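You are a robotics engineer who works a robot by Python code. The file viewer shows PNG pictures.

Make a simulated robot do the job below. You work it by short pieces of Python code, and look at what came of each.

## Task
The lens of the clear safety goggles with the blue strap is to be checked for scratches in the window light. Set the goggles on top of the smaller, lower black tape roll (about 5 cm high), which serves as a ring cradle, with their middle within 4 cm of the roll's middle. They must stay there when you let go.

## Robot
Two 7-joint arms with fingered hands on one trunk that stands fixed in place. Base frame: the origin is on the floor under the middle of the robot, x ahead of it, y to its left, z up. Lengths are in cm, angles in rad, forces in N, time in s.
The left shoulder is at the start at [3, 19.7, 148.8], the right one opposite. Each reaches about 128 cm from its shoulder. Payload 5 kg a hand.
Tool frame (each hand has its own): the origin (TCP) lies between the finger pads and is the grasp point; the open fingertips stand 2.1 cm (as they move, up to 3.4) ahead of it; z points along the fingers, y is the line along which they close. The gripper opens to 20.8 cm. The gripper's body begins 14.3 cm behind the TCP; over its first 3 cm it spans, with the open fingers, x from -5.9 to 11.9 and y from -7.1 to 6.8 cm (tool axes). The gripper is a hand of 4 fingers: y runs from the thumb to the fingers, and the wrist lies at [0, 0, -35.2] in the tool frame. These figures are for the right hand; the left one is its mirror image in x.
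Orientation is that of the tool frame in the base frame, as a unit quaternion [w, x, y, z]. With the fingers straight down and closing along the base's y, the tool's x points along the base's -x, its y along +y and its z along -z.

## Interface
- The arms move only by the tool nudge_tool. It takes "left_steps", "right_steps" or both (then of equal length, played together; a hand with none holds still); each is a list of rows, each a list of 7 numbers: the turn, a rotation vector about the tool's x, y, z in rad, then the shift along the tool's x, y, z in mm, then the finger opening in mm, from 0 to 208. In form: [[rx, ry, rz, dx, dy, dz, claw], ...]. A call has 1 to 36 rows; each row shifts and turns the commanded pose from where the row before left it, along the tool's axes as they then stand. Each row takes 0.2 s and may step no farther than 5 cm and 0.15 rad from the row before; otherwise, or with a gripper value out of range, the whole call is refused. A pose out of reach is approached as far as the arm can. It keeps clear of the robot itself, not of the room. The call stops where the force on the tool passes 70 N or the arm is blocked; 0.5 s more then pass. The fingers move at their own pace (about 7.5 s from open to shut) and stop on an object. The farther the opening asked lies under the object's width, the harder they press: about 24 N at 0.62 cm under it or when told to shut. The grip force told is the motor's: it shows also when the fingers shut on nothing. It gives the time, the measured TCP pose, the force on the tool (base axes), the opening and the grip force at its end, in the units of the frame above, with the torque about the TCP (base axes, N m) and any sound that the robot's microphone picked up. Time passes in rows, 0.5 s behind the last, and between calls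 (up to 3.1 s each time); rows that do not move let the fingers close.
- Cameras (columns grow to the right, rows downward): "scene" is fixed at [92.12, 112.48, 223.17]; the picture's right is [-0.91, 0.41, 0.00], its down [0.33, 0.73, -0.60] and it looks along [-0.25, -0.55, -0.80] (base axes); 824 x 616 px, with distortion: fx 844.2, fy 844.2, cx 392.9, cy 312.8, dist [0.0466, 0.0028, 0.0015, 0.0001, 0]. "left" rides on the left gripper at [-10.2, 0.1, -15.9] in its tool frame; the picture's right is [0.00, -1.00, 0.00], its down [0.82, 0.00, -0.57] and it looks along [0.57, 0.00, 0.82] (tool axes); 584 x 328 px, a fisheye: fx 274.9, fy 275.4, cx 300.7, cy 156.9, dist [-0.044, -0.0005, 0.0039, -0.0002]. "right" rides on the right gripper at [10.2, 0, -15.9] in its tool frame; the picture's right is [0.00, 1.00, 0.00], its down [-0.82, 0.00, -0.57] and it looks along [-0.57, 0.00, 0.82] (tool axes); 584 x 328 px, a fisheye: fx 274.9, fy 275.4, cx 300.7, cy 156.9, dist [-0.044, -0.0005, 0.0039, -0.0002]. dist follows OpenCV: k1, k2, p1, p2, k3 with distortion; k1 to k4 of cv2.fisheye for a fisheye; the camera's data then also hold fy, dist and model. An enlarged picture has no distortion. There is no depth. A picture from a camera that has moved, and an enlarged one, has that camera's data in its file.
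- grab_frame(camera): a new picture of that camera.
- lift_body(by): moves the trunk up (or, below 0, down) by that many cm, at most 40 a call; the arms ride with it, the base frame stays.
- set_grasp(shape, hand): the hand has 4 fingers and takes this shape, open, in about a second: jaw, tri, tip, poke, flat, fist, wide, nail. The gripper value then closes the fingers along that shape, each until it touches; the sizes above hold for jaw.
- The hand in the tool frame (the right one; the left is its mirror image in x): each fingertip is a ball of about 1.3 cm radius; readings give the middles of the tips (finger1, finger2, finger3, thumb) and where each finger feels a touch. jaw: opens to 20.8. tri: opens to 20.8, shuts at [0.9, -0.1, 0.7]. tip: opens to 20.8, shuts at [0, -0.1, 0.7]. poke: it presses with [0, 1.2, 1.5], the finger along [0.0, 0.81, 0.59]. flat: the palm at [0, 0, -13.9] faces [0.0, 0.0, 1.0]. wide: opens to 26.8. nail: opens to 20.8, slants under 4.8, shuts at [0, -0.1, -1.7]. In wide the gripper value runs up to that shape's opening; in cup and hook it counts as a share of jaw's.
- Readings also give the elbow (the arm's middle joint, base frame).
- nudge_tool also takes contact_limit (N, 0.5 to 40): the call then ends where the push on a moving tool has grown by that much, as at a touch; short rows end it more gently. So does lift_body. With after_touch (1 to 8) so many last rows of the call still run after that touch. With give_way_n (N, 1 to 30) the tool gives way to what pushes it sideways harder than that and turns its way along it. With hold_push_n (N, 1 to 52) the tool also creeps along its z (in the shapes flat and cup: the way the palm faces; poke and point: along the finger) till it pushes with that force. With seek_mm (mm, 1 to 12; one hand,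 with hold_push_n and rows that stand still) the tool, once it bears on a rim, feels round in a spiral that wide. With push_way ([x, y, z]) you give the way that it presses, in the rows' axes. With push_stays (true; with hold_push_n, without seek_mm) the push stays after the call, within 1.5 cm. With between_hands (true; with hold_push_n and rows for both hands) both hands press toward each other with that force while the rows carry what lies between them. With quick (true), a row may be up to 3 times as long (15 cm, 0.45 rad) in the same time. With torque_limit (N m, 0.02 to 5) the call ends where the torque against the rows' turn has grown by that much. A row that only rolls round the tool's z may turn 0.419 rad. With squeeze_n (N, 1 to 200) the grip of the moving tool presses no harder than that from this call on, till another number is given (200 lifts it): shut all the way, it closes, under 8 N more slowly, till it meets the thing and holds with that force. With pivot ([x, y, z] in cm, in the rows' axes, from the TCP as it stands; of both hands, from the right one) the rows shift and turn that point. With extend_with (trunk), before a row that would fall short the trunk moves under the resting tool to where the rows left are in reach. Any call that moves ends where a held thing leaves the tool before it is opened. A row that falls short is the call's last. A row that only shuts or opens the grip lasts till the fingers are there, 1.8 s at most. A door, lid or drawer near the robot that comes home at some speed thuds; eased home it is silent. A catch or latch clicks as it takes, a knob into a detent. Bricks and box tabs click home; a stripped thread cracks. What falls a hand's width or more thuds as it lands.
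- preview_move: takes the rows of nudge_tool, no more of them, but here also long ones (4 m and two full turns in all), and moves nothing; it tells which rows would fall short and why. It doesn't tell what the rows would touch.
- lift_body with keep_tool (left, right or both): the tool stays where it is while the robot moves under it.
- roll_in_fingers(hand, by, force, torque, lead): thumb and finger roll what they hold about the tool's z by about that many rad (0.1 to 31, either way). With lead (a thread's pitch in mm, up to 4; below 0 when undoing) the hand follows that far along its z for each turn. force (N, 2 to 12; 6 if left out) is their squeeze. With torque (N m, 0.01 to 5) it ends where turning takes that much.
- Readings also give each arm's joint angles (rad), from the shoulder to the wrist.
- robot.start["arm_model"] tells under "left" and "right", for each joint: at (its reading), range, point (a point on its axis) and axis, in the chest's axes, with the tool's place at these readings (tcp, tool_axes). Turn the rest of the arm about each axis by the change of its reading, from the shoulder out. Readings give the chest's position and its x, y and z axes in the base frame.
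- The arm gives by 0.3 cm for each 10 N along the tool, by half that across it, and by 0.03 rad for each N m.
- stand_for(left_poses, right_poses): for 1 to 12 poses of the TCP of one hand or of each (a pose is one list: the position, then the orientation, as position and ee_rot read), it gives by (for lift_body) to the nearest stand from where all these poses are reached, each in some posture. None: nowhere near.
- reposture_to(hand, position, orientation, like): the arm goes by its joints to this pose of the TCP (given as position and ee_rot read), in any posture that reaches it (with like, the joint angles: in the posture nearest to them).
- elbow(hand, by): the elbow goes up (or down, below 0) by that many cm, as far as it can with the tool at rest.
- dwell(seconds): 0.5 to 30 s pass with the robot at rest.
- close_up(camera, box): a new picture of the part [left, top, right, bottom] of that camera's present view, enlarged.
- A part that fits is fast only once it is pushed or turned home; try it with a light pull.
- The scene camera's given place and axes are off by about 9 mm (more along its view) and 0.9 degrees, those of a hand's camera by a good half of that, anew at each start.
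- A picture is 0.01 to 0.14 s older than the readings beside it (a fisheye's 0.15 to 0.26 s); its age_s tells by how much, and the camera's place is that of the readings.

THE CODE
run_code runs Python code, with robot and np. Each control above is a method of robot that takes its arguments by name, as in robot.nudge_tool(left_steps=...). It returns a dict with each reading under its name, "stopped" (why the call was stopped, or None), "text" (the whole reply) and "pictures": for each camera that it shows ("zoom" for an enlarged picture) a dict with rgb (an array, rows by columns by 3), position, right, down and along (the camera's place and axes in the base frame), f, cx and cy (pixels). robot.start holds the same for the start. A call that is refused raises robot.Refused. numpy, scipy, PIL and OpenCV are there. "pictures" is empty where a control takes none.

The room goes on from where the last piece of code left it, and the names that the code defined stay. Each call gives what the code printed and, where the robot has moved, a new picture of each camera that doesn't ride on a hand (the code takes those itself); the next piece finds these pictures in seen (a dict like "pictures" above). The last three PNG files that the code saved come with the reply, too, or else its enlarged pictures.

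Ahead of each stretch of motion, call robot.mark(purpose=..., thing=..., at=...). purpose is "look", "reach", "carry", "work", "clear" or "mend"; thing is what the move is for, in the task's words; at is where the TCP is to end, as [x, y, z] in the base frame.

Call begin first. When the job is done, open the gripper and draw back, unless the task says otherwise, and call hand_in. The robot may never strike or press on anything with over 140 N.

Request:
begin()

```text
The code runs in /workdir/runs/start0.
t: 0.0
left_position: [44.46, 62.83, 142.84]
left_ee_rot: [-0.001, 0.0, 1.0, 0.0]
left_contact_force: [0.9, 0.4, -0.4]
left_moment: [0.02, -0.02, -0.02]
left_finger_gap: 20.75
left_finger_force: 0.0
left_shape: jaw
left_fingertips: [[-3.7, 11.71, 0.81], [-0.07, 11.68, 0.8], [3.69, 11.69, 0.83], [0.02, -12.04, 0.62]]
left_joint angles: [0.52, 0.045, -0.117, 1.735, -0.298, 1.162, 1.025]
left_elbow: [8.52, 39.3, 192.07]
right_position: [64.93, 7.98, 148.3]
right_ee_rot: [-0.001, 0.0, 1.0, 0.0]
right_contact_force: [0.8, -0.2, -1.1]
right_moment: [-0.02, -0.02, 0.01]
right_finger_gap: 20.79
right_finger_force: 0.1
right_shape: jaw
right_fingertips: [[3.73, 11.63, 0.95], [-0.08, 11.58, 1.0], [-3.67, 11.55, 0.93], [0.04, -11.84, 0.7]]
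right_joint angles: [-0.539, 0.581, 0.017, 1.408, -0.314, 1.351, -0.916]
right_elbow: [28.73, -18.21, 189.61]
trunk travel left (down, up): [-34.0, 15.0]
chest position: [0.39, 0.32, 148.69]
chest axes: [[1.0, 0.0, -0.0031], [0.0, 1.0, -0.0022], [0.0031, 0.0022, 1.0]]
at 0 s; pictures: scene
```

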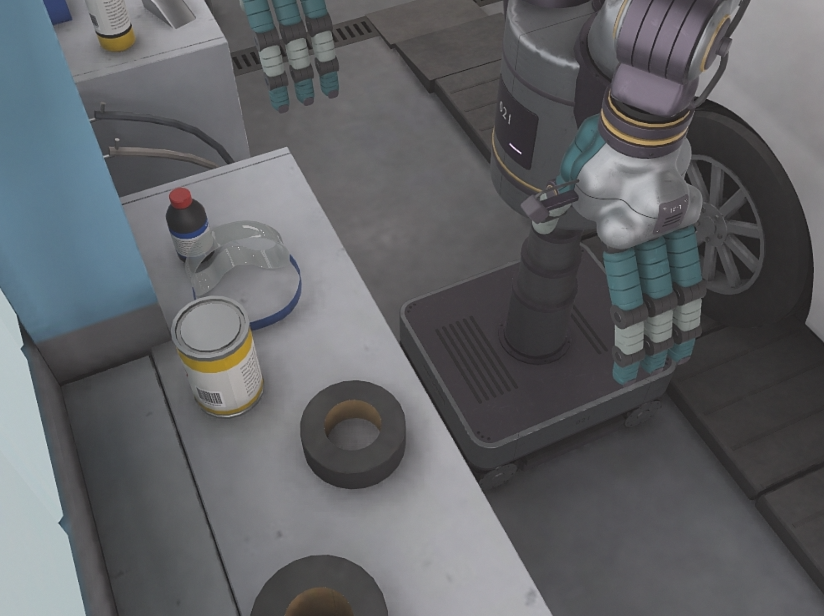

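```python
from PIL import Image
import cv2, json
print({k:(v if k!='pictures' else list(v)) for k,v in robot.start.items()})
s=robot.start['pictures']['scene']
print({k:v for k,v in s.items() if k!='rgb'})
def save(p,n): Image.fromarray(np.asarray(p['rgb']).astype(np.uint8)).save(n)
z1=robot.close_up(camera='scene',box=[150,170,330,350])['pictures']['zoom']; save(z1,'z1.png')
print({k:v for k,v in z1.items() if k!='rgb'}, z1['rgb'].shape)
L0=robot.grab_frame(camera='left')['pictures']['left']; save(L0,'l0.png')
R0=robot.grab_frame(camera='right')['pictures']['right']; save(R0,'r0.png')
print({k:v for k,v in L0.items() if k!='rgb'})
print({k:v for k,v in R0.items() if k!='rgb'})
```

```text
{'stopped': None, 'text': 't: 0.0\nleft_position: [44.46, 62.83, 142.84]\nleft_ee_rot: [-0.001, 0.0, 1.0, 0.0]\nleft_contact_force: [0.9, 0.4, -0.4]\nleft_moment: [0.02, -0.02, -0.02]\nleft_finger_gap: 20.75\nleft_finger_force: 0.0\nleft_shape: jaw\nleft_fingertips: [[-3.7, 11.71, 0.81], [-0.07, 11.68, 0.8], [3.69, 11.69, 0.83], [0.02, -12.04, 0.62]]\nleft_joint angles: [0.52, 0.045, -0.117, 1.735, -0.298, 1.162, 1.025]\nleft_elbow: [8.52, 39.3, 192.07]\nright_position: [64.93, 7.98, 148.3]\nright_ee_rot: [-0.001, 0.0, 1.0, 0.0]\nright_contact_force: [0.8, -0.2, -1.1]\nright_moment: [-0.02, -0.02, 0.01]\nright_finger_gap: 20.79\nright_finger_force: 0.1\nright_shape: jaw\nright_fingertips: [[3.73, 11.63, 0.95], [-0.08, 11.58, 1.0], [-3.67, 11.55, 0.93], [0.04, -11.84, 0.7]]\nright_joint angles: [-0.539, 0.581, 0.017, 1.408, -0.314, 1.351, -0.916]\nright_elbow: [28.73, -18.21, 189.61]\ntrunk travel left (down, up): [-34.0, 15.0]\nchest position: [0.39, 0.32, 148.69]\nchest axes: [[1.0, 0.0, -0.0031], [0.0, 1.0, -0.0022], [0.0031, 0.0022, 1.0]]', 't': 0.0, 'left_position': [44.46, 62.83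, 142.84], 'left_ee_rot': [-0.001, 0.0, 1.0, 0.0], 'left_contact_force': [0.9, 0.4, -0.4], 'left_moment': [0.02, -0.02, -0.02], 'left_finger_gap': 20.75, 'left_finger_force': 0.0, 'left_shape': 'jaw', 'left_fingertips': [[-3.7, 11.71, 0.81], [-0.07, 11.68, 0.8], [3.69, 11.69, 0.83], [0.02, -12.04, 0.62]], 'left_joint angles': [0.52, 0.045, -0.117, 1.735, -0.298, 1.162, 1.025], 'left_elbow': [8.52, 39.3, 192.07], 'right_position': [64.93, 7.98, 148.3], 'right_ee_rot': [-0.001, 0.0, 1.0, 0.0], 'right_contact_force': [0.8, -0.2, -1.1], 'right_moment': [-0.02, -0.02, 0.01], 'right_finger_gap': 20.79, 'right_finger_force': 0.1, 'right_shape': 'jaw', 'right_fingertips': [[3.73, 11.63, 0.95], [-0.08, 11.58, 1.0], [-3.67, 11.55, 0.93], [0.04, -11.84, 0.7]], 'right_joint angles': [-0.539, 0.581, 0.017, 1.408, -0.314, 1.351, -0.916], 'right_elbow': [28.73, -18.21, 189.61], 'trunk travel left (down, up)': [-34.0, 15.0], 'chest position': [0.39, 0.32, 148.69], 'chest axes': [[1.0, 0.0, -0.0031], [0.0, 1.0, -0.0022], [0.0031, 0.0022, 1.0]], 'pictures': ['scene', 'right', 'left'], 'arm_model': {'left': {'at': [0.52081, 0.0459, -0.11676, 1.73468, -0.29775, 1.16169, 1.02521], 'range': [[-2.25147, 2.25147], [-1.46608, 2.05949], [-2.56563, 2.56563], [0.03491, 2.56563], [-2.86234, 2.86234], [-2.00713, 2.00713], [-3.00197, 3.00197]], 'point': [[2.59, 13.29, -16.51], [2.54, 19.36, 0.22], [3.07, 24.56, 13.59], [7.77, 39.02, 43.74], [19.61, 47.68, 41.99], [43.23, 62.01, 30.22], [43.27, 62.03, 23.22]], 'axis': [[-0.0029, 0.3408, 0.9401], [-0.4966, 0.8155, -0.2972], [-0.037, -0.362, -0.9315], [-0.5943, 0.7573, -0.2707], [-0.7866, -0.4772, 0.3918], [-0.519, 0.8548, -0.0009], [-0.006, -0.0026, 1.0]], 'slides': [False, False, False, False, False, False, False], 'tcp': [43.44, 62.1, -4.99], 'tool_axes':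 [[-1.0, -0.0001, -0.006], [-0.0002, 1.0, 0.0026], [0.006, 0.0026, -1.0]]}, 'right': {'at': [-0.53983, 0.58102, 0.01763, 1.40831, -0.31346, 1.35106, -0.91612], 'range': [[-2.25147, 2.25147], [-1.46608, 2.05949], [-2.56563, 2.56563], [0.03491, 2.56563], [-2.86234, 2.86234], [-2.00713, 2.00713], [-3.00197, 3.00197]], 'point': [[2.59, -13.87, -16.57], [2.54, -20.01, 0.14], [9.26, -20.35, 12.81], [27.99, -18.52, 40.85], [40.44, -10.64, 41.86], [63.73, 7.23, 35.49], [63.76, 7.25, 28.49]], 'axis': [[0.0029, 0.345, -0.9386], [-0.515, 0.8051, 0.2943], [0.4681, -0.0235, 0.8834], [-0.5275, 0.7945, 0.3007], [0.7753, 0.595, -0.212], [-0.6089, 0.7932, -0.0006], [0.0053, 0.0033, -1.0]], 'slides': [False, False, False, False, False, False, False], 'tcp': [63.91, 7.34, 0.28], 'tool_axes': [[-1.0, 0.0, -0.0053], [0.0, 1.0, 0.0033], [0.0053, 0.0033, -1.0]]}}}
{'position': array([ 92.12, 112.48, 223.17]), 'right': array([-0.9125,  0.409 ,  0.    ]), 'down': array([ 0.3259,  0.7273, -0.604 ]), 'along': array([-0.247 , -0.5512, -0.797 ]), 'f': 844.2, 'cx': 392.9, 'cy': 312.8, 'fy': 844.2, 'dist': array([0.0466, 0.0028, 0.0015, 0.0001, 0.    ]), 'model': 'radial', 'age_s': 0.044}
{'position': array([ 92.12, 112.48, 223.17]), 'right': array([-0.9125,  0.409 ,  0.    ]), 'down': array([ 0.3259,  0.7273, -0.604 ]), 'along': array([-0.247 , -0.5512, -0.797 ]), 'f': 2877.3, 'cx': 931.4, 'cy': 486.3, 'age_s': 0.044} (613, 824, 3)
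{'position': array([ 54.6 ,  62.9 , 158.87]), 'right': array([ 0.0047, -1.    ,  0.0018]), 'down': array([-0.8201, -0.0028,  0.5723]), 'along': array([-0.5723, -0.0041, -0.8201]), 'f': 274.9, 'cx': 300.7, 'cy': 156.9, 'fy': 275.4, 'dist': array([-0.044 , -0.0005,  0.0039, -0.0002]), 'model': 'fisheye', 'age_s': 0.203}
{'position': array([ 54.8 ,   8.05, 164.04]), 'right': array([ 4.6e-03,  1.0e+00, -1.0e-04]), 'down': array([ 0.8215, -0.0037,  0.5702]), 'along': array([ 0.5702, -0.0027, -0.8215]), 'f': 274.9, 'cx': 300.7, 'cy': 156.9, 'fy': 275.4, 'dist': array([-0.044 , -0.0005,  0.0039, -0.0002]), 'model': 'fisheye', 'age_s': 0.23}
at 0 s; pictures: z1.png, l0.png, r0.png
```

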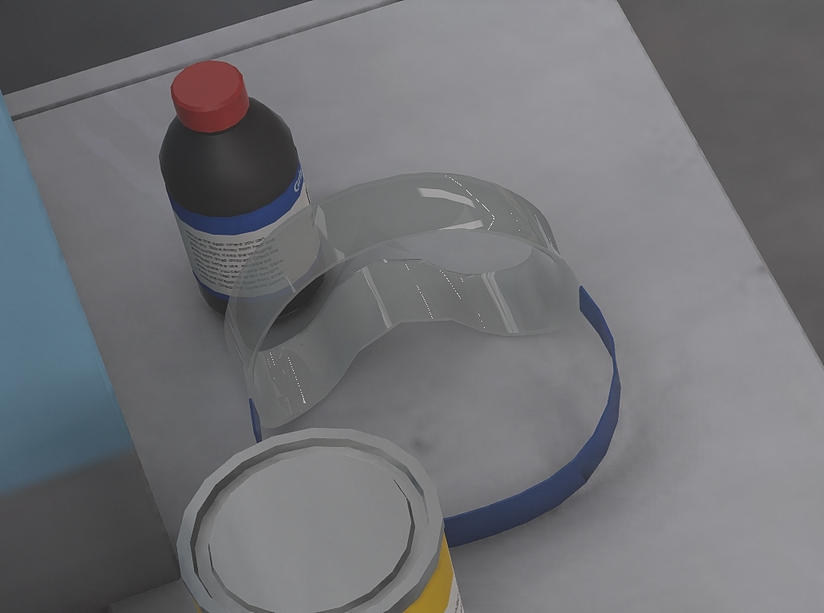

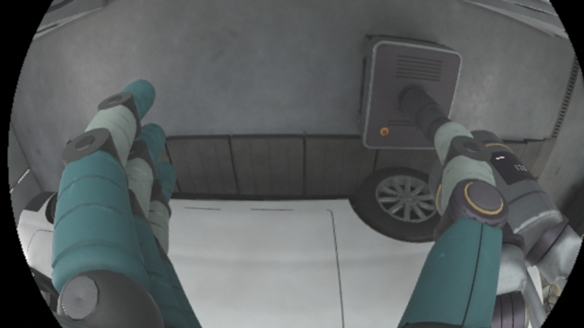

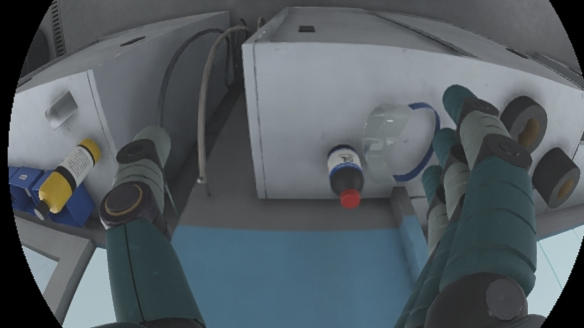

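```python
z2=robot.close_up(camera='right',box=[315,85,465,215])['pictures']['zoom']; save(z2,'z2.png')
z3=robot.close_up(camera='right',box=[470,80,584,220])['pictures']['zoom']; save(z3,'z3.png')
z4=robot.close_up(camera='scene',box=[200,360,540,616])['pictures']['zoom']; save(z4,'z4.png')
for z in (z2,z3,z4): print({k:v for k,v in z.items() if k!='rgb'}, z['rgb'].shape)
```

```text
{'position': array([ 54.8 ,   8.05, 164.04]), 'right': array([ 4.6e-03,  1.0e+00, -1.0e-04]), 'down': array([ 0.8215, -0.0037,  0.5702]), 'along': array([ 0.5702, -0.0027, -0.8215]), 'f': 876.6, 'cx': -45.9, 'cy': 319.5, 'age_s': 0.23} (584, 584, 3)
{'position': array([ 54.8 ,   8.05, 164.04]), 'right': array([ 4.6e-03,  1.0e+00, -1.0e-04]), 'down': array([ 0.8215, -0.0037,  0.5702]), 'along': array([ 0.5702, -0.0027, -0.8215]), 'f': 226.3, 'cx': 98.5, 'cy': 485.2, 'age_s': 0.23} (584, 584, 3)
{'position': array([ 92.12, 112.48, 223.17]), 'right': array([-0.9125,  0.409 ,  0.    ]), 'down': array([ 0.3259,  0.7273, -0.604 ]), 'along': array([-0.247 , -0.5512, -0.797 ]), 'f': 2038.9, 'cx': 466.8, 'cy': -113.6, 'age_s': 0.044} (613, 824, 3)
at 0 s; pictures: z2.png, z3.png, z4.png
```

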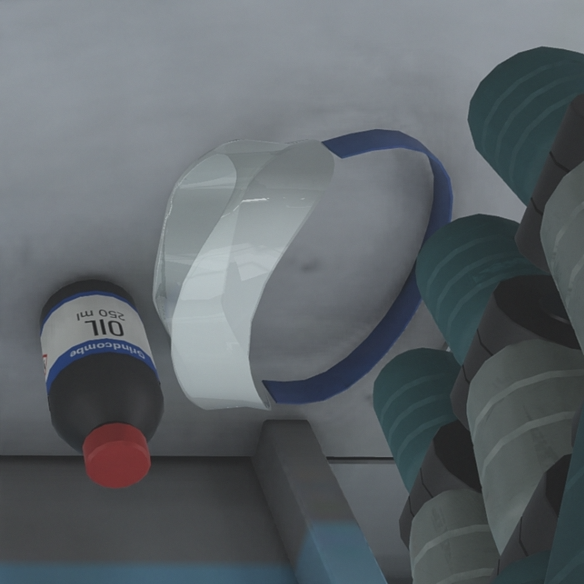

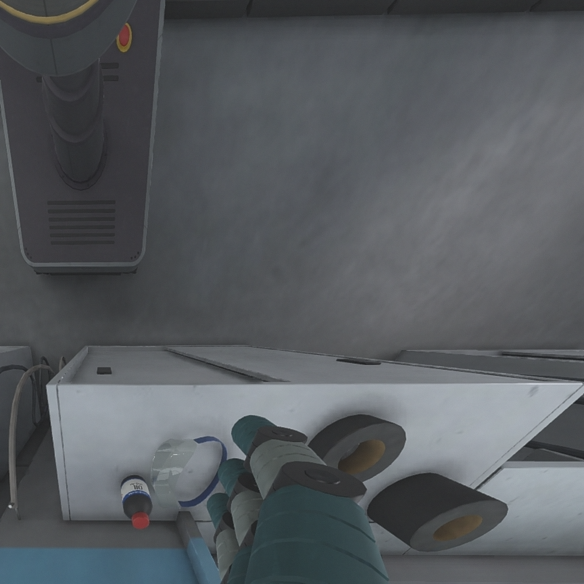

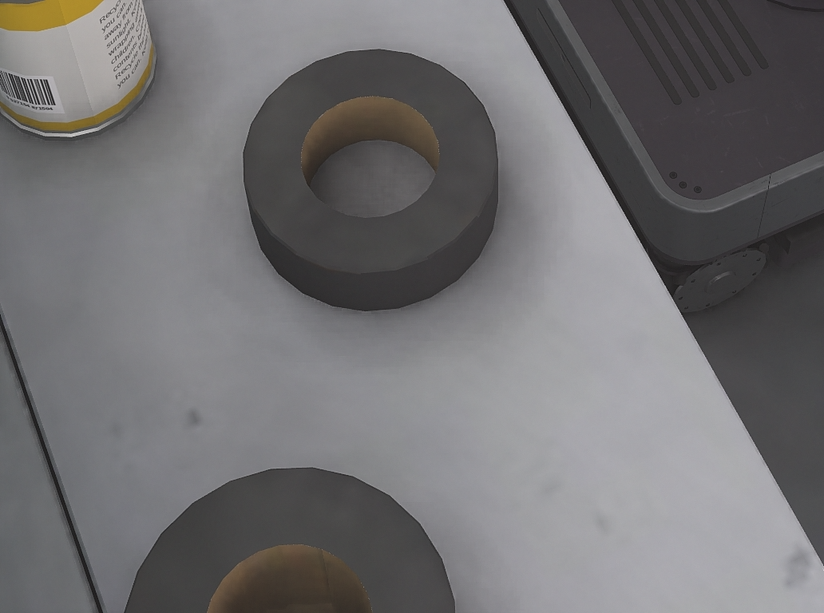

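```python
def ray(p,u,v):
    fy=p.get('fy',p['f'])
    if 'dist' in p:
        K=np.array([[p['f'],0,p['cx']],[0,fy,p['cy']],[0,0,1.]])
        pt=np.array([[[u,v]]],float)
        if p['model']=='fisheye': x,y=cv2.fisheye.undistortPoints(pt,K,np.array(p['dist'],float))[0,0]
        else: x,y=cv2.undistortPoints(pt,K,np.array(p['dist'],float))[0,0]
    else: x,y=(u-p['cx'])/p['f'],(v-p['cy'])/fy
    d=x*np.array(p['right'])+y*np.array(p['down'])+np.array(p['along'])
    return np.array(p['position'],float),d/np.linalg.norm(d)
def tri(*obs):
    A=np.zeros((3,3));b=np.zeros(3);rs=[ray(*o) for o in obs]
    for o,d in rs:
        M=np.eye(3)-np.outer(d,d);A+=M;b+=M@o
    X=np.linalg.solve(A,b)
    return X.round(2),[round(float(np.linalg.norm(np.cross(X-o,d))),2) for o,d in rs]
def onz(p,u,v,z):
    o,d=ray(p,u,v); return (o+d*(z-o[2])/d[2]).round(2)
def proj(p,X):
    X=np.atleast_2d(np.array(X,float))-np.array(p['position'])
    c=np.stack([X@np.array(p['right']),X@np.array(p['down']),X@np.array(p['along'])],1)
    fy=p.get('fy',p['f'])
    K=np.array([[p['f'],0,p['cx']],[0,fy,p['cy']],[0,0,1.]])
    if 'dist' in p:
        if p['model']=='fisheye': return cv2.fisheye.projectPoints(c[None],np.zeros(3),np.zeros(3),K,np.array(p['dist'],float))[0][0]
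        return cv2.projectPoints(c,np.zeros(3),np.zeros(3),K,np.array(p['dist'],float))[0][:,0]
    return np.stack([c[:,0]/c[:,2]*p['f']+p['cx'],c[:,1]/c[:,2]*fy+p['cy']],1)
print('cap',tri((z1,208,86),(z2,117,461)))
print('strap near up',tri((z1,582,286),(z2,340,158)))
print('strap near lo',tri((z1,580,309),(z2,322,142)))
print('strap far up',tri((z1,250,398),(z2,274,403)))
print('spot',tri((z1,421,443),(z2,309,265)))
print('corner',tri((s,289,148),(R0,243,44)), tri((s,289,148),(z3,47,384)))
print('roll1 top',tri((z4,370,157),(z3,362,457)))
print('roll2 top',tri((z4,290,615),(z3,458,527)))
```

```text
cap (array([ 84.45,  16.1 , 132.7 ]), [0.5, 0.5])
strap near up (array([ 72.  ,  26.96, 124.59]), [0.74, 0.74])
strap near lo (array([ 72.08,  26.7 , 122.72]), [0.64, 0.64])
strap far up (array([ 87.47,  26.92, 124.54]), [0.73, 0.73])
spot (array([ 80.87,  28.94, 120.04]), [0.67, 0.67])
corner (array([ 62.48,  -1.02, 119.91]), [0.68, 0.68]) (array([ 62.47,  -0.98, 119.93]), [0.66, 0.66])
roll1 top (array([ 74.83,  59.14, 124.98]), [0.72, 0.72])
roll2 top (array([ 88.12,  82.29, 130.57]), [0.76, 0.76])
at 0 s; pictures: none, as the robot has not moved
```

```python
def enh(p,n,lo=1,hi=99,sc=1.5):
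    a=np.asarray(p['rgb']).astype(float); l,h=np.percentile(a,[lo,hi]); a=np.clip((a-l)/(h-l),0,1)*255
    im=Image.fromarray(a.astype(np.uint8)); im=im.resize((int(im.width*sc),int(im.height*sc)),Image.LANCZOS); im.save(n)
z5=robot.close_up(camera='scene',box=[170,212,320,335])['pictures']['zoom']; enh(z5,'z5.png',5,99.5)
z6=robot.close_up(camera='right',box=[355,95,447,188])['pictures']['zoom']; enh(z6,'z6.png',2,99.9,2)
for z in (z5,z6): print({k:v for k,v in z.items() if k!='rgb'}, z['rgb'].shape)
```

```text
{'position': array([ 92.12, 112.48, 223.17]), 'right': array([-0.9125,  0.409 ,  0.    ]), 'down': array([ 0.3259,  0.7273, -0.604 ]), 'along': array([-0.247 , -0.5512, -0.797 ]), 'f': 4208.9, 'cx': 1147.5, 'cy': 502.4, 'age_s': 0.044} (613, 824, 3)
{'position': array([ 54.8 ,   8.05, 164.04]), 'right': array([ 4.6e-03,  1.0e+00, -1.0e-04]), 'down': array([ 0.8215, -0.0037,  0.5702]), 'along': array([ 0.5702, -0.0027, -0.8215]), 'f': 1419.1, 'cx': -284.8, 'cy': 384.8, 'age_s': 0.23} (584, 584, 3)
at 0 s; pictures: z5.png, z6.png
```

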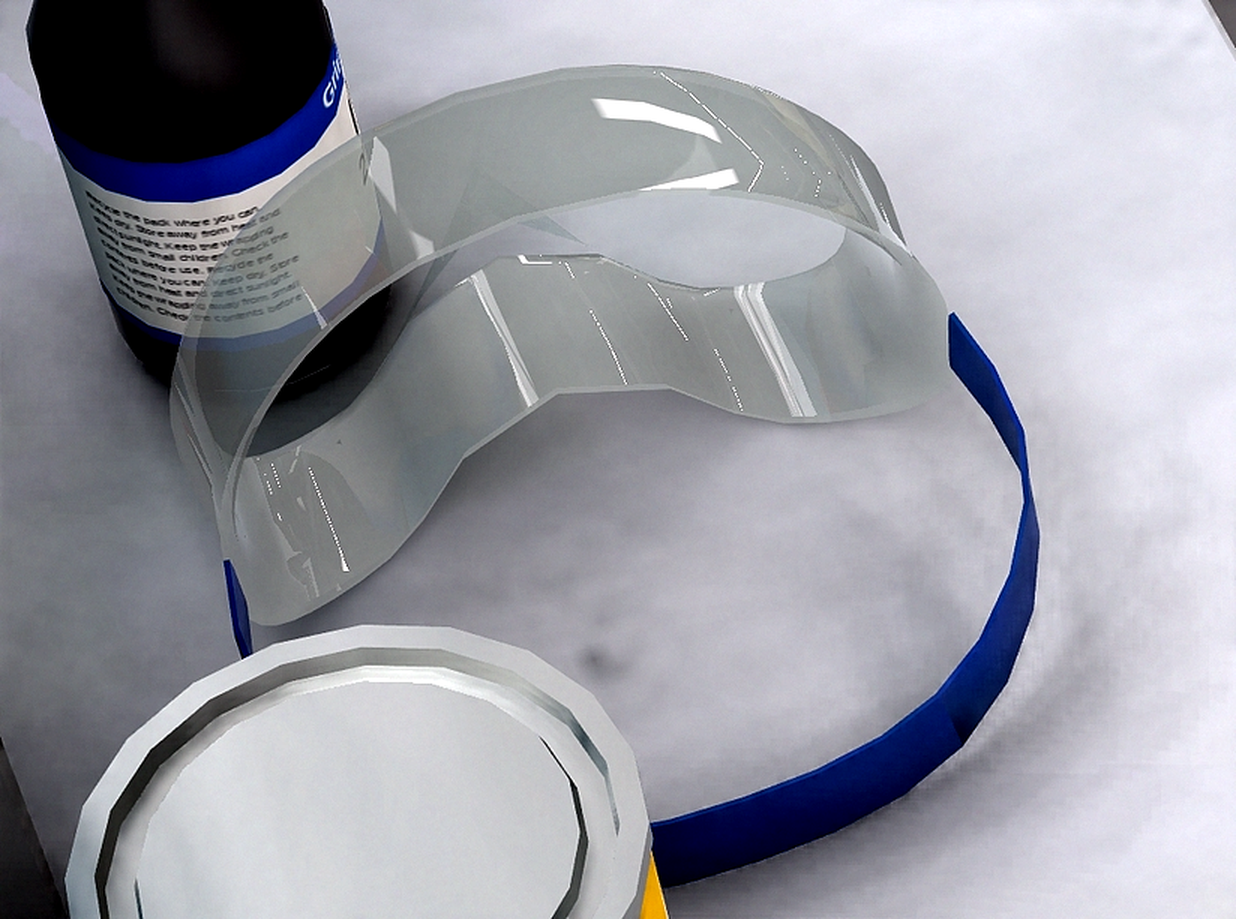

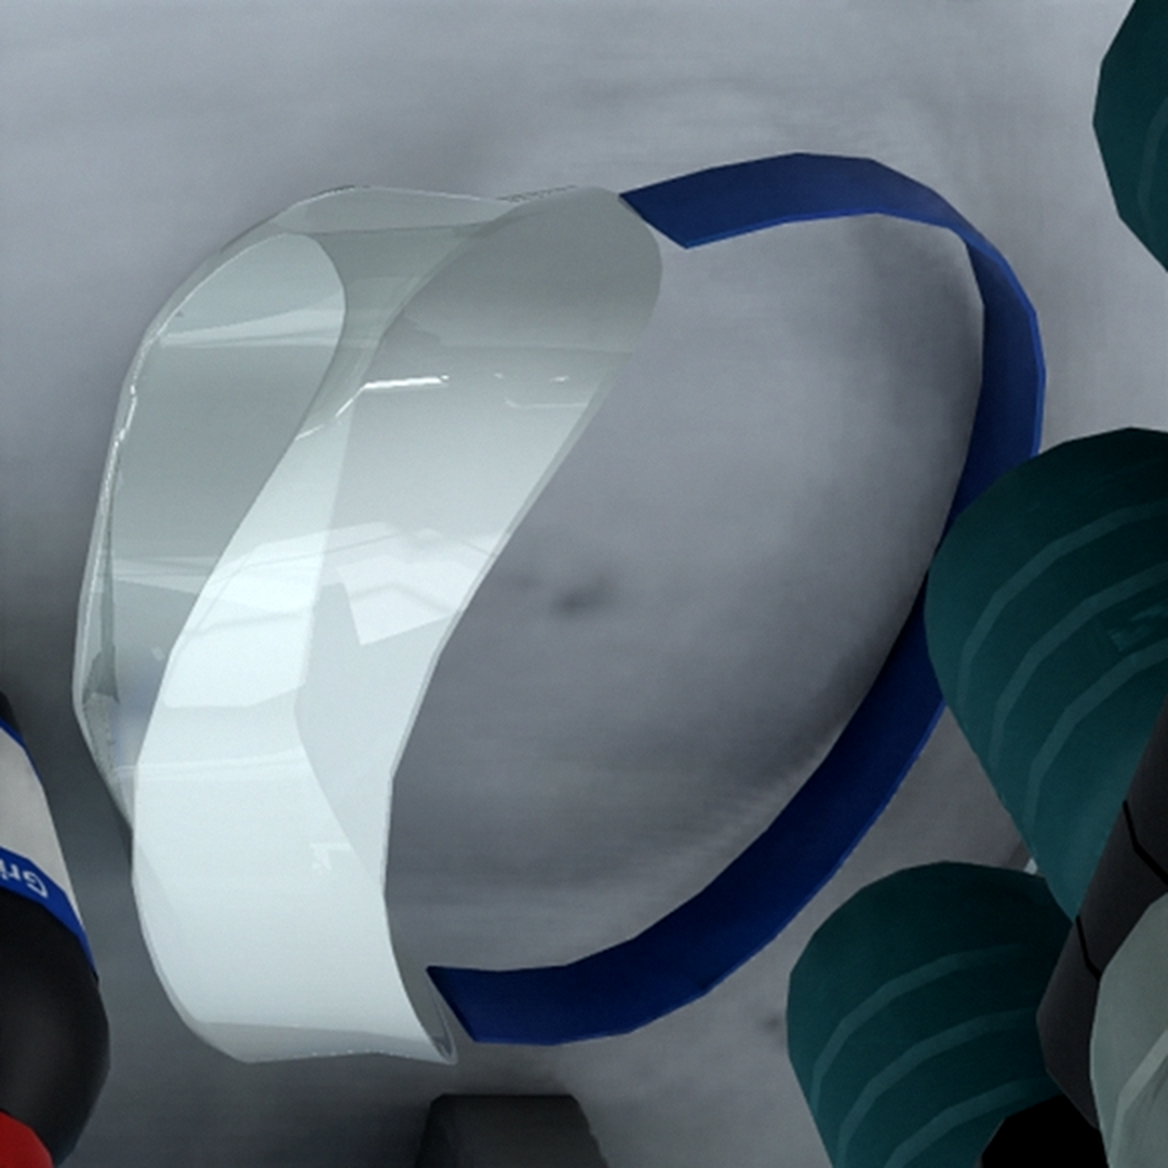

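```python
from scipy.spatial.transform import Rotation as Rot
from PIL import ImageDraw
def Rq(q): return Rot.from_quat([q[1],q[2],q[3],q[0]]).as_matrix()
def tips(r,h): return np.array(r[h+'_position'])+np.array(r[h+'_fingertips'])@Rq(r[h+'_ee_rot']).T
def over(p,n,pts=(),lines=(),sc=1.5,rad=None,lo=1,hi=99.5):
    a=np.asarray(p['rgb']).astype(float); l,h=np.percentile(a,[lo,hi]); a=np.clip((a-l)/(h-l),0,1)*255
    im=Image.fromarray(a.astype(np.uint8)); im=im.resize((int(im.width*sc),int(im.height*sc)),Image.LANCZOS); d=ImageDraw.Draw(im)
    for X in pts:
        u,v=proj(p,X)[0]*sc; r=3 if rad is None else rad*p['f']*sc/((np.array(X)-p['position'])@p['along'])
        d.ellipse([u-r,v-r,u+r,v+r],outline='red')
    for L in lines: d.line([tuple(x) for x in proj(p,L)*sc],fill='lime')
    im.save(n)
z7=robot.close_up(camera='scene',box=[235,20,365,125])['pictures']['zoom']; over(z7,'z7.png',tips(robot.start,'right'),sc=1,rad=1.3)
z8=robot.close_up(camera='scene',box=[585,290,725,395])['pictures']['zoom']; over(z8,'z8.png',tips(robot.start,'left'),sc=1,rad=1.3)
z9=robot.close_up(camera='right',box=[495,90,555,158])['pictures']['zoom']; over(z9,'z9.png',sc=1.5)
print({k:v for k,v in z9.items() if k!='rgb'})
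```

```text
{'position': array([ 54.8 ,   8.05, 164.04]), 'right': array([ 4.6e-03,  1.0e+00, -1.0e-04]), 'down': array([ 0.8215, -0.0037,  0.5702]), 'along': array([ 0.5702, -0.0027, -0.8215]), 'f': 952.6, 'cx': -840.9, 'cy': 476.0, 'age_s': 0.23}
at 0 s; pictures: z7.png, z8.png, z9.png
```

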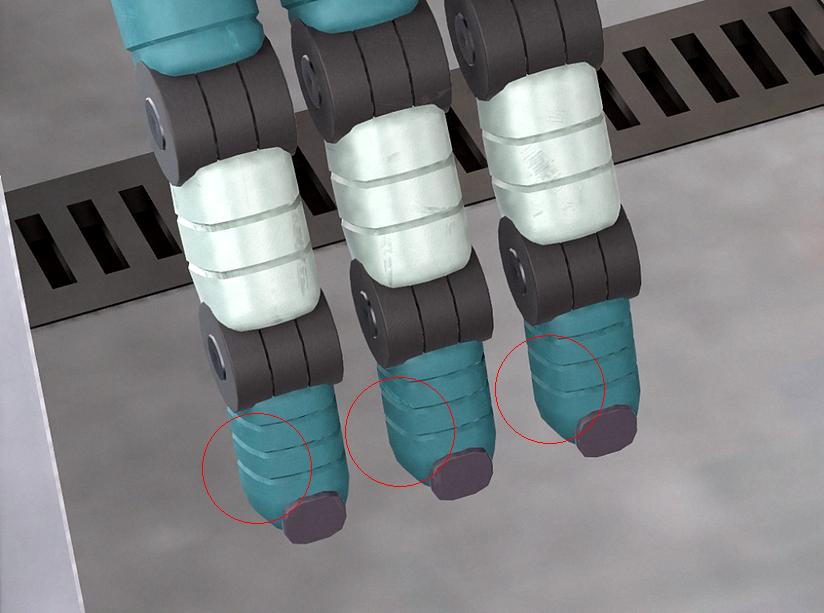

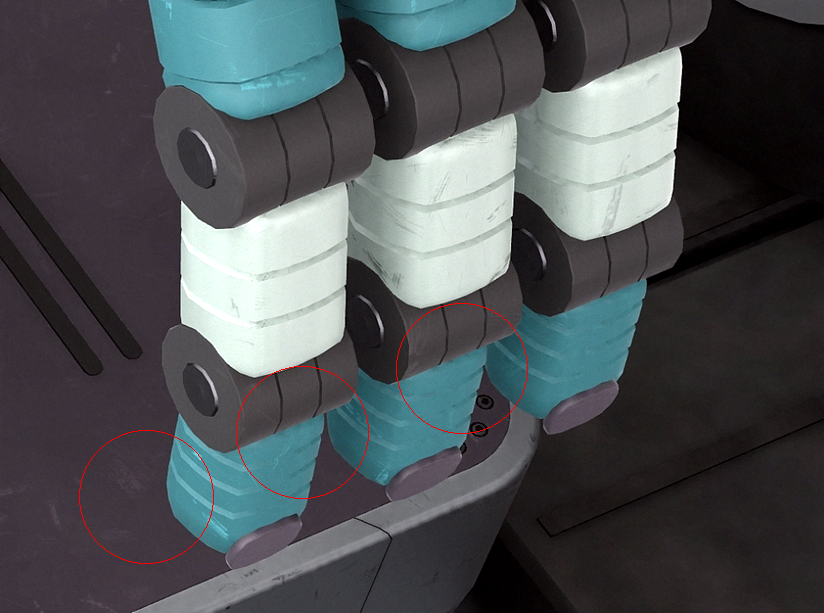

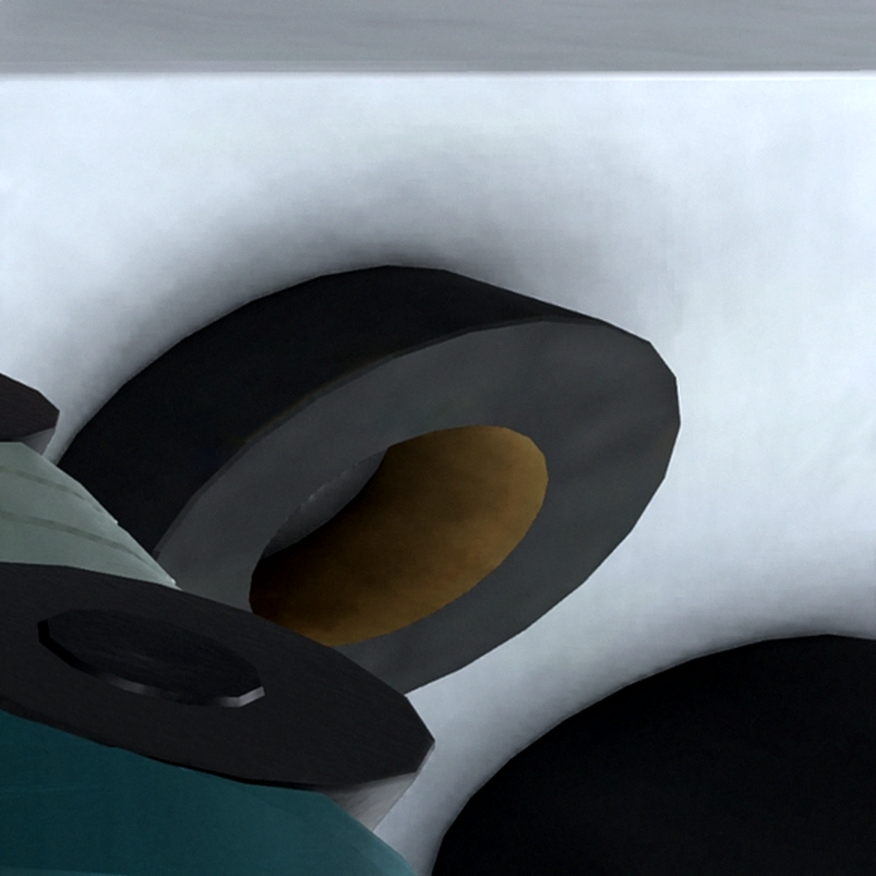

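```python
from scipy.optimize import least_squares
def adj(p,x):
    q=dict(p); A=np.stack([p['right'],p['down'],p['along']],1)
    B=A@Rot.from_rotvec(x[:3]).as_matrix()
    q['right'],q['down'],q['along']=B.T; q['position']=np.array(p['position'])+A@x[3:6]; return q
pairs=[((z1,208,86),(z2,117,461)),
((z5,953/1.5,314/1.5),(z6,344,123.5)),((z5,949/1.5,366/1.5),(z6,310.5,98)),((z5,226/1.5,560/1.5),(z6,237,520)),
((z5,595/1.5,659/1.5),(z6,289,299.5)),((s,289,148),(z3,47,384)),((z4,370,156),(z9,402/1.5,535/1.5))]
tr=tips(robot.start,'right'); tl=tips(robot.start,'left'); print(tr,tl)
known=[(z7,(293,477),tr[2]),(z7,(441,433),tr[1]),(z7,(585,391),tr[0]),(z8,(238,490),tl[0]),(z8,(400,427),tl[1]),(z8,(557,364),tl[2])]
def res(x):
    r=list(x[:3]/0.009)+list(x[3:6]/np.array([.5,.5,.9]))+list(x[6:9]/0.005)+list(x[9:12]/0.3)
    Z=[]
    for a,b in pairs:
        o1,d1=ray(adj(a[0],x[:6]),*a[1:]);o2,d2=ray(adj(b[0],x[6:]),*b[1:]);n=np.cross(d1,d2);n/=np.linalg.norm(n)
        r.append((o1-o2)@n/0.1)
    for p,uv,X in known:
        o,d=ray(adj(p,x[:6]),*uv); r+=list(np.cross(X-o,d)/0.35)
    return np.array(r)
sol=least_squares(res,np.zeros(12)); xs,xr=sol.x[:6],sol.x[6:]; print(sol.x.round(4),res(sol.x).round(1))
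S=lambda p:adj(p,xs); H=lambda p:adj(p,xr)
for a,b in pairs: print(tri((S(a[0]),*a[1:]),(H(b[0]),*b[1:])))
```

```text
[[ 61.19810746  19.61       147.35746189]
 [ 65.00799984  19.56       147.299842  ]
 [ 68.59813266  19.53       147.36266187]
 [ 64.88860008  -3.86       147.6000814 ]] [[ 48.1583726   74.54       142.02260163]
 [ 44.52839986  74.51       142.0398616 ]
 [ 40.76834738  74.52       142.01738165]
 [ 44.43876004  50.79       142.22004124]]
[ 1.0000e-03 -9.2000e-03  1.0200e-02 -3.1820e-01 -2.9900e-02  1.0904e+00
  4.0000e-04 -3.0000e-04  2.0000e-04 -1.7300e-02  1.2300e-02 -4.8900e-02] [ 0.1 -1.   1.1 -0.6 -0.1  1.2  0.1 -0.1  0.  -0.1  0.  -0.2  0.8 -0.8
  0.7 -1.1  0.5 -0.2  0.1  0.2 -0.3  0.3 -0.  -0.   0.1  0.  -0.3  0.4
 -0.1  0.5 -0.2  0.2  0.5 -0.3  0.2  0.2 -0.3]
(array([ 84.99,  15.83, 132.8 ]), [0.04, 0.04])
(array([ 72.56,  26.72, 124.84]), [0.04, 0.04])
(array([ 72.67,  26.37, 122.88]), [0.04, 0.04])
(array([ 87.97,  26.68, 124.83]), [0.05, 0.05])
(array([ 81.53,  28.56, 120.3 ]), [0.03, 0.03])
(array([ 63.04,  -1.36, 119.89]), [0.01, 0.01])
(array([ 75.35,  58.54, 125.24]), [0.0, 0.0])
at 0 s; pictures: none, as the robot has not moved
```

```python
def dens(c,n=20):
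    c=np.array(c,float); return np.concatenate([np.linspace(a,b,n,endpoint=False) for a,b in zip(c[:-1],c[1:])]+[c[-1:]])
def match(c6,c5):
    P5=dens(c5)/1.5; r5=[ray(S(z5),*p) for p in P5]
    for u in c6:
        o2,d2=ray(H(z6),u[0]/2,u[1]/2)
        e=np.array([(o-o2)@np.cross(d,d2)/np.linalg.norm(np.cross(d,d2)) for o,d in r5])
        idx=np.where(np.sign(e[1:])!=np.sign(e[:-1]))[0]
        print(u,[list(map(float,tri((S(z5),*P5[i]),(H(z6),u[0]/2,u[1]/2))[0].round(1))) for i in idx])
print('top rear');match([(650,225),(662,265),(655,315),(630,360),(590,420),(540,505),(490,580),(440,655),(395,775),(385,880),(392,950),(420,1010),(450,1060)],[(948,340),(948,310),(940,285),(905,250),(860,228),(800,205),(740,192),(640,190),(560,205),(490,228),(420,262),(370,292),(328,328),(280,375),(245,430),(228,480),(224,540)])
print('top front');match([(330,250),(346,300),(335,360),(300,435),(250,510),(205,590),(170,660),(140,755),(133,870),(150,960),(190,1025),(245,1060)],[(845,235),(830,150),(770,92),(700,72),(640,65),(560,70),(460,92),(375,130),(310,165),(250,215),(205,280),(182,340),(172,400)])
print('bot front');match([(290,233),(240,255),(160,330),(130,400),(115,520),(110,640)],[(845,235),(835,262),(790,280),(740,287),(690,287),(600,256),(500,256),(470,275),(415,310),(385,365),(350,408),(290,445),(250,458)])
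print('bot rear');match([(590,188),(520,207),(440,265),(385,330),(352,400),(335,500),(315,600),(297,715),(320,780),(380,880)],[(948,370),(935,400),(890,415),(815,423),(745,415),(670,390),(555,393),(465,458),(430,515),(385,565),(310,612),(265,625),(240,605)])
print('strap top');match([(780,222),(870,212),(950,228),(1000,255),(1035,310),(1045,380),(1038,455),(945,708),(890,805)],[(953,314),(1000,375),(1025,440),(1028,490),(1015,560),(985,625),(940,690),(880,735),(810,770),(730,800),(652,823)])
print('strap bot');match([(710,170),(800,153),(870,158),(935,190),(970,240),(983,305),(980,390),(965,470),(940,545),(920,600),(880,675),(830,750)],[(949,366),(990,420),(1022,475),(1038,540),(1035,610),(1010,675),(965,745),(900,795),(830,835),(750,865),(665,886)])
print('roll',[onz(S(z4),*p,125.2) for p in [(244,165),(498,160),(372,49),(368,273),(302,160),(440,157),(372,96),(368,217)]])
print('bottle base',[onz(H(z2),*p,120.2) for p in [(42,310),(88,278),(132,298)]])
for zt in (131,133,135): print('can top',zt,[onz(S(s),*p,zt) for p in [(211,327),(173,330),(250,322)]])
print('can base',[onz(S(s),*p,120.2) for p in [(228,417),(263,385),(200,403)]])
```

```text
top rear
(650, 225) [[72.6, 26.4, 124.0]]
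(662, 265) [[72.6, 26.2, 125.4]]
(655, 315) [[73.1, 25.9, 126.1]]
(630, 360) [[73.6, 25.5, 126.5]]
(590, 420) [[74.4, 25.0, 126.9]]
(540, 505) [[75.5, 24.3, 127.4]]
(490, 580) [[76.7, 23.8, 127.6]]
(440, 655) [[78.0, 23.3, 127.6]]
(395, 775) [[80.3, 23.0, 127.6]]
(385, 880) [[82.3, 23.3, 127.6]]
(392, 950) [[83.9, 23.7, 127.4]]
(420, 1010) [[85.2, 24.4, 127.3]]
(450, 1060) []
top front
(330, 250) [[73.4, 22.0, 123.0]]
(346, 300) [[73.4, 21.7, 125.0]]
(335, 360) [[73.8, 21.4, 126.0]]
(300, 435) [[74.6, 20.8, 126.8]]
(250, 510) [[75.7, 20.1, 127.2]]
(205, 590) [[77.0, 19.6, 127.4]]
(170, 660) [[78.2, 19.2, 127.4]]
(140, 755) [[80.0, 19.0, 127.4]]
(133, 870) [[82.3, 19.2, 127.3]]
(150, 960) [[84.2, 19.8, 127.2]]
(190, 1025) [[86.0, 20.8, 126.8], [87.2, 21.3, 125.4]]
(245, 1060) [[86.2, 21.6, 127.5], [86.9, 21.9, 126.7]]
bot front
(290, 233) [[73.6, 21.7, 121.9]]
(240, 255) [[74.4, 21.2, 121.2]]
(160, 330) [[76.0, 20.2, 120.6]]
(130, 400) [[77.1, 19.8, 121.0]]
(115, 520) [[78.7, 19.5, 122.2]]
(110, 640) [[80.8, 19.6, 122.8]]
bot rear
(590, 188) [[72.7, 26.1, 122.4]]
(520, 207) [[73.6, 25.6, 121.1]]
(440, 265) [[74.8, 24.7, 120.5]]
(385, 330) [[76.1, 24.1, 120.4]]
(352, 400) [[77.2, 23.6, 120.9]]
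(335, 500) [[78.6, 23.3, 121.8]]
(315, 600) [[80.2, 23.1, 122.3]]
(297, 715) [[83.8, 23.8, 120.5]]
(320, 780) [[85.4, 24.6, 120.4]]
(380, 880) [[87.0, 25.7, 121.4]]
strap top
(780, 222) [[72.3, 28.0, 124.7], [74.8, 31.0, 119.0]]
(870, 212) [[72.2, 29.4, 124.5], [73.7, 31.3, 121.1]]
(950, 228) [[72.4, 30.6, 124.6], [73.2, 31.7, 122.8]]
(1000, 255) [[72.5, 31.1, 125.4], [73.4, 32.3, 123.4]]
(1035, 310) [[72.7, 30.9, 126.9], [74.5, 33.3, 123.0]]
(1045, 380) [[73.1, 30.5, 128.3], [76.0, 34.2, 122.6]]
(1038, 455) [[77.4, 34.6, 122.4]]
(945, 708) []
(890, 805) []
strap bot
(710, 170) [[72.4, 27.8, 122.5], [75.0, 30.8, 116.2]]
(800, 153) [[72.2, 29.3, 122.2], [73.8, 31.2, 118.4]]
(870, 158) [[72.4, 30.6, 121.9], [73.1, 31.4, 120.3]]
(935, 190) [[72.6, 31.3, 122.8], [73.3, 32.2, 121.2]]
(970, 240) [[72.7, 31.1, 124.5], [74.3, 33.2, 120.8]]
(983, 305) [[73.0, 30.7, 126.0], [75.7, 34.0, 120.4]]
(980, 390) [[77.4, 34.6, 120.3]]
(965, 470) [[78.9, 34.8, 120.2]]
(940, 545) [[80.4, 34.8, 120.2]]
(920, 600) [[81.5, 34.7, 120.3]]
(880, 675) []
(830, 750) []
roll [array([ 81.78,  56.17, 125.2 ]), array([ 69.12,  61.66, 125.2 ]), array([ 72.59,  52.2 , 125.2 ]), array([ 78.13,  64.93, 125.2 ]), array([ 78.8,  57.2, 125.2]), array([ 71.91,  60.17, 125.2 ]), array([ 73.78,  55.06, 125.2 ]), array([ 76.87,  61.9 , 125.2 ])]
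bottle base [array([ 84.55,  13.19, 120.2 ]), array([ 82.28,  15.78, 120.2 ]), array([ 83.7 ,  18.54, 120.2 ])]
can top 131 [array([ 87.88,  39.89, 131.  ]), array([ 92.64,  38.23, 131.  ]), array([ 82.87,  41.3 , 131.  ])]
can top 133 [array([ 87.98,  41.46, 133.  ]), array([ 92.63,  39.84, 133.  ]), array([ 83.07,  42.84, 133.  ])]
can top 135 [array([ 88.07,  43.04, 135.  ]), array([ 92.62,  41.45, 135.  ]), array([ 83.27,  44.38, 135.  ])]
can base [array([ 89.76,  47.38, 120.2 ]), array([ 83.64,  44.45, 120.2 ]), array([ 92.64,  43.55, 120.2 ])]
at 0 s; pictures: none, as the robot has not moved
```

```python
print('post base',[onz(H(z6),p[0]/2,p[1]/2,120.2) for p in [(440,1095),(575,1095),(428,1108)]])
print('bench back',[onz(H(z2),*p,120.2) for p in [(10,456),(250,457),(380,458)]])
za=robot.close_up(camera='right',box=[330,170,480,328])['pictures']['zoom']; over(za,'za.png',sc=1.5)
zb=robot.close_up(camera='scene',box=[0,0,330,430])['pictures']['zoom']; over(zb,'zb.png',sc=1.5)
zc=robot.close_up(camera='scene',box=[490,0,800,400])['pictures']['zoom']; over(zc,'zc.png',sc=1.5)
```

```text
post base [array([ 93.41,  28.47, 120.2 ]), array([ 93.43,  31.23, 120.2 ]), array([ 93.77,  28.29, 120.2 ])]
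bench back [array([ 96.59,  11.63, 120.2 ]), array([ 96.76,  28.04, 120.2 ]), array([ 96.89,  36.95, 120.2 ])]
at 0 s; pictures: za.png, zb.png, zc.png
```

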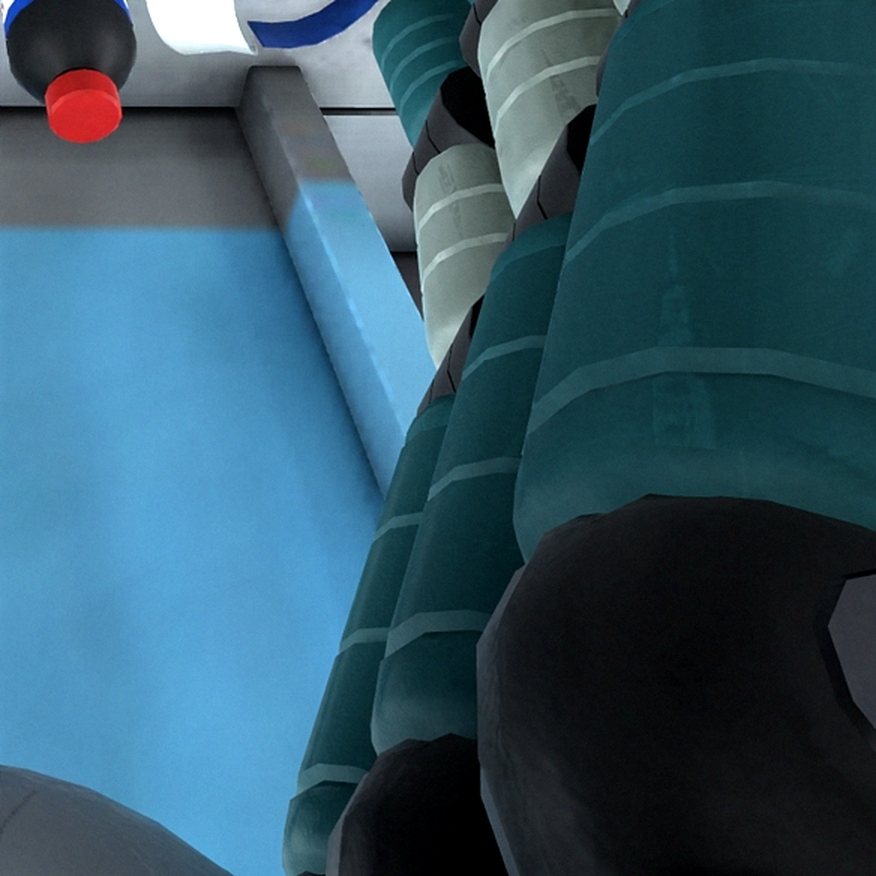

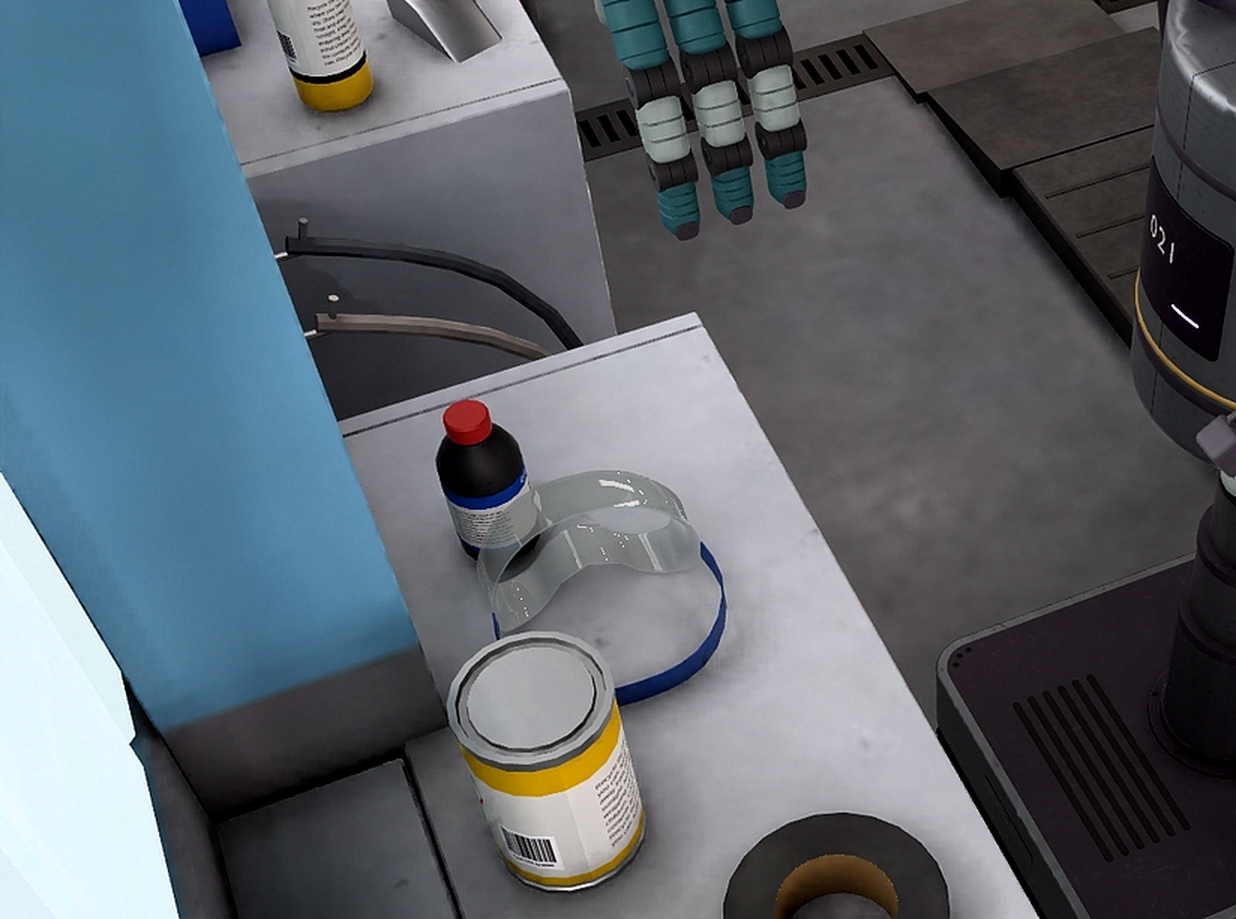

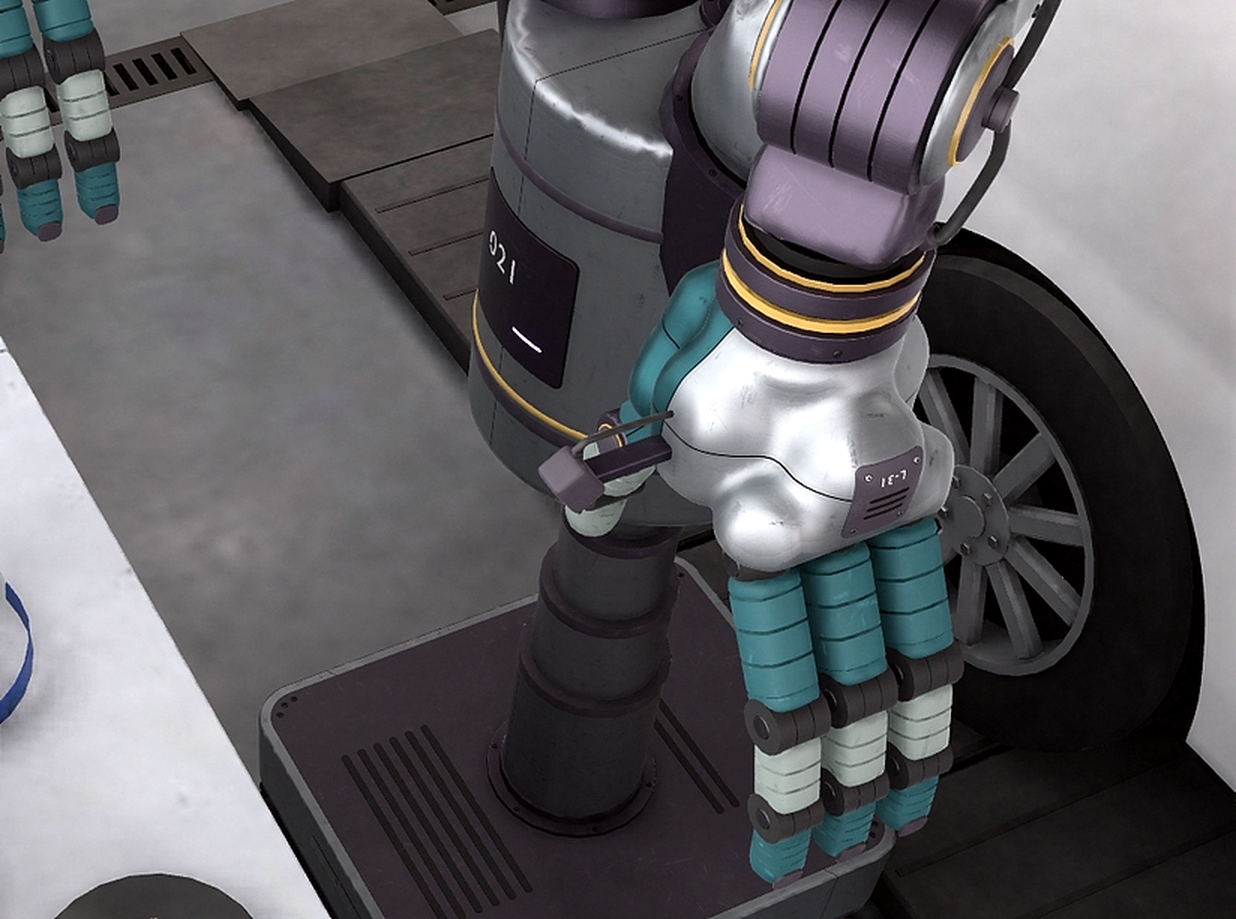

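```python
from scipy.interpolate import CubicSpline, PchipInterpolator
cur={'p':np.array(robot.start['left_position'],float),'R':Rq(robot.start['left_ee_rot']),'g':208.}
Rg=np.array([[0,1,0],[1,0,0],[0,0,-1.]]).T   # tool x=+y, tool y=+x, z down
def plan(way,R1,g1,n,st=None,rfrac=1.0,gfrac=1.0):
    st=st or cur
    W=np.array([st['p']]+[np.array(w,float) for w in way]); d=np.r_[0,np.cumsum(np.linalg.norm(np.diff(W,axis=0),axis=1))]
    f=PchipInterpolator(d/d[-1],W); sm=lambda t:0.5-0.5*np.cos(np.pi*min(1,t))
    rv=Rot.from_matrix(st['R'].T@R1).as_rotvec(); p,R=st['p'],st['R']; rows=[];P=[]
    for i in range(1,n+1):
        t=i/n; pn=f(sm(t)); Rn=st['R']@Rot.from_rotvec(rv*sm(t/rfrac)).as_matrix()
        rows.append([float(v) for v in np.r_[Rot.from_matrix(R.T@Rn).as_rotvec(),R.T@(pn-p)*10,st['g']+(g1-st['g'])*min(1,t/gfrac)]]); p,R=pn,Rn;P.append(pn)
    return rows,{'p':p,'R':R,'g':g1},np.array(P)
def show(r): print('\n'.join(l for l in r['text'].split('\n') if not l.startswith(('right_','chest','trunk'))), '\nstopped:',r.get('stopped'))
r1,s1,P1=plan([(70,40,142.3),(77.3,30.5,140.5),(79.8,25.3,134)],Rg,180,22,rfrac=0.75,gfrac=0.5)
print(np.abs(np.array(r1)[:,:3]).max(),np.linalg.norm(np.array(r1)[:,3:6],axis=1).max())
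r2,s2,_=plan([(80.3,24.7,125.3)],Rg,180,2,st=s1)
r3,s3,_=plan([(80,25.5,134),(78,30,142.5),(75.5,45,142.5),(75.35,58,135),(75.35,58,130.3)],Rg,150,12,st=s2)
print(robot.preview_move(left_steps=r1+r2+r3)['text'])
print(P1.round(1))
```

```text
0.1491445077067914 38.83621179854442
every row is in reach
left fingertips at the last pose, as now bent (base frame): [[86.8, 54.0, 129.9], [86.8, 57.7, 129.9], [86.8, 61.4, 129.9], [63.1, 57.7, 130.0]]
[[ 44.7  62.7 142.8]
 [ 45.4  62.2 142.8]
 [ 46.6  61.4 142.8]
 [ 48.1  60.2 142.8]
 [ 50.   58.8 142.8]
 [ 52.2  57.1 142.8]
 [ 54.7  55.  142.8]
 [ 57.3  52.8 142.7]
 [ 60.   50.3 142.7]
 [ 62.8  47.6 142.6]
 [ 65.5  44.9 142.5]
 [ 68.1  42.  142.4]
 [ 70.7  39.2 142.3]
 [ 73.2  36.3 141.9]
 [ 75.4  33.5 141.4]
 [ 77.   31.1 140.7]
 [ 78.   29.2 139.7]
 [ 78.8  27.7 138.1]
 [ 79.3  26.7 136.4]
 [ 79.6  25.9 135.1]
 [ 79.8  25.4 134.3]
 [ 79.8  25.3 134. ]]
at 0 s; pictures: scene
```

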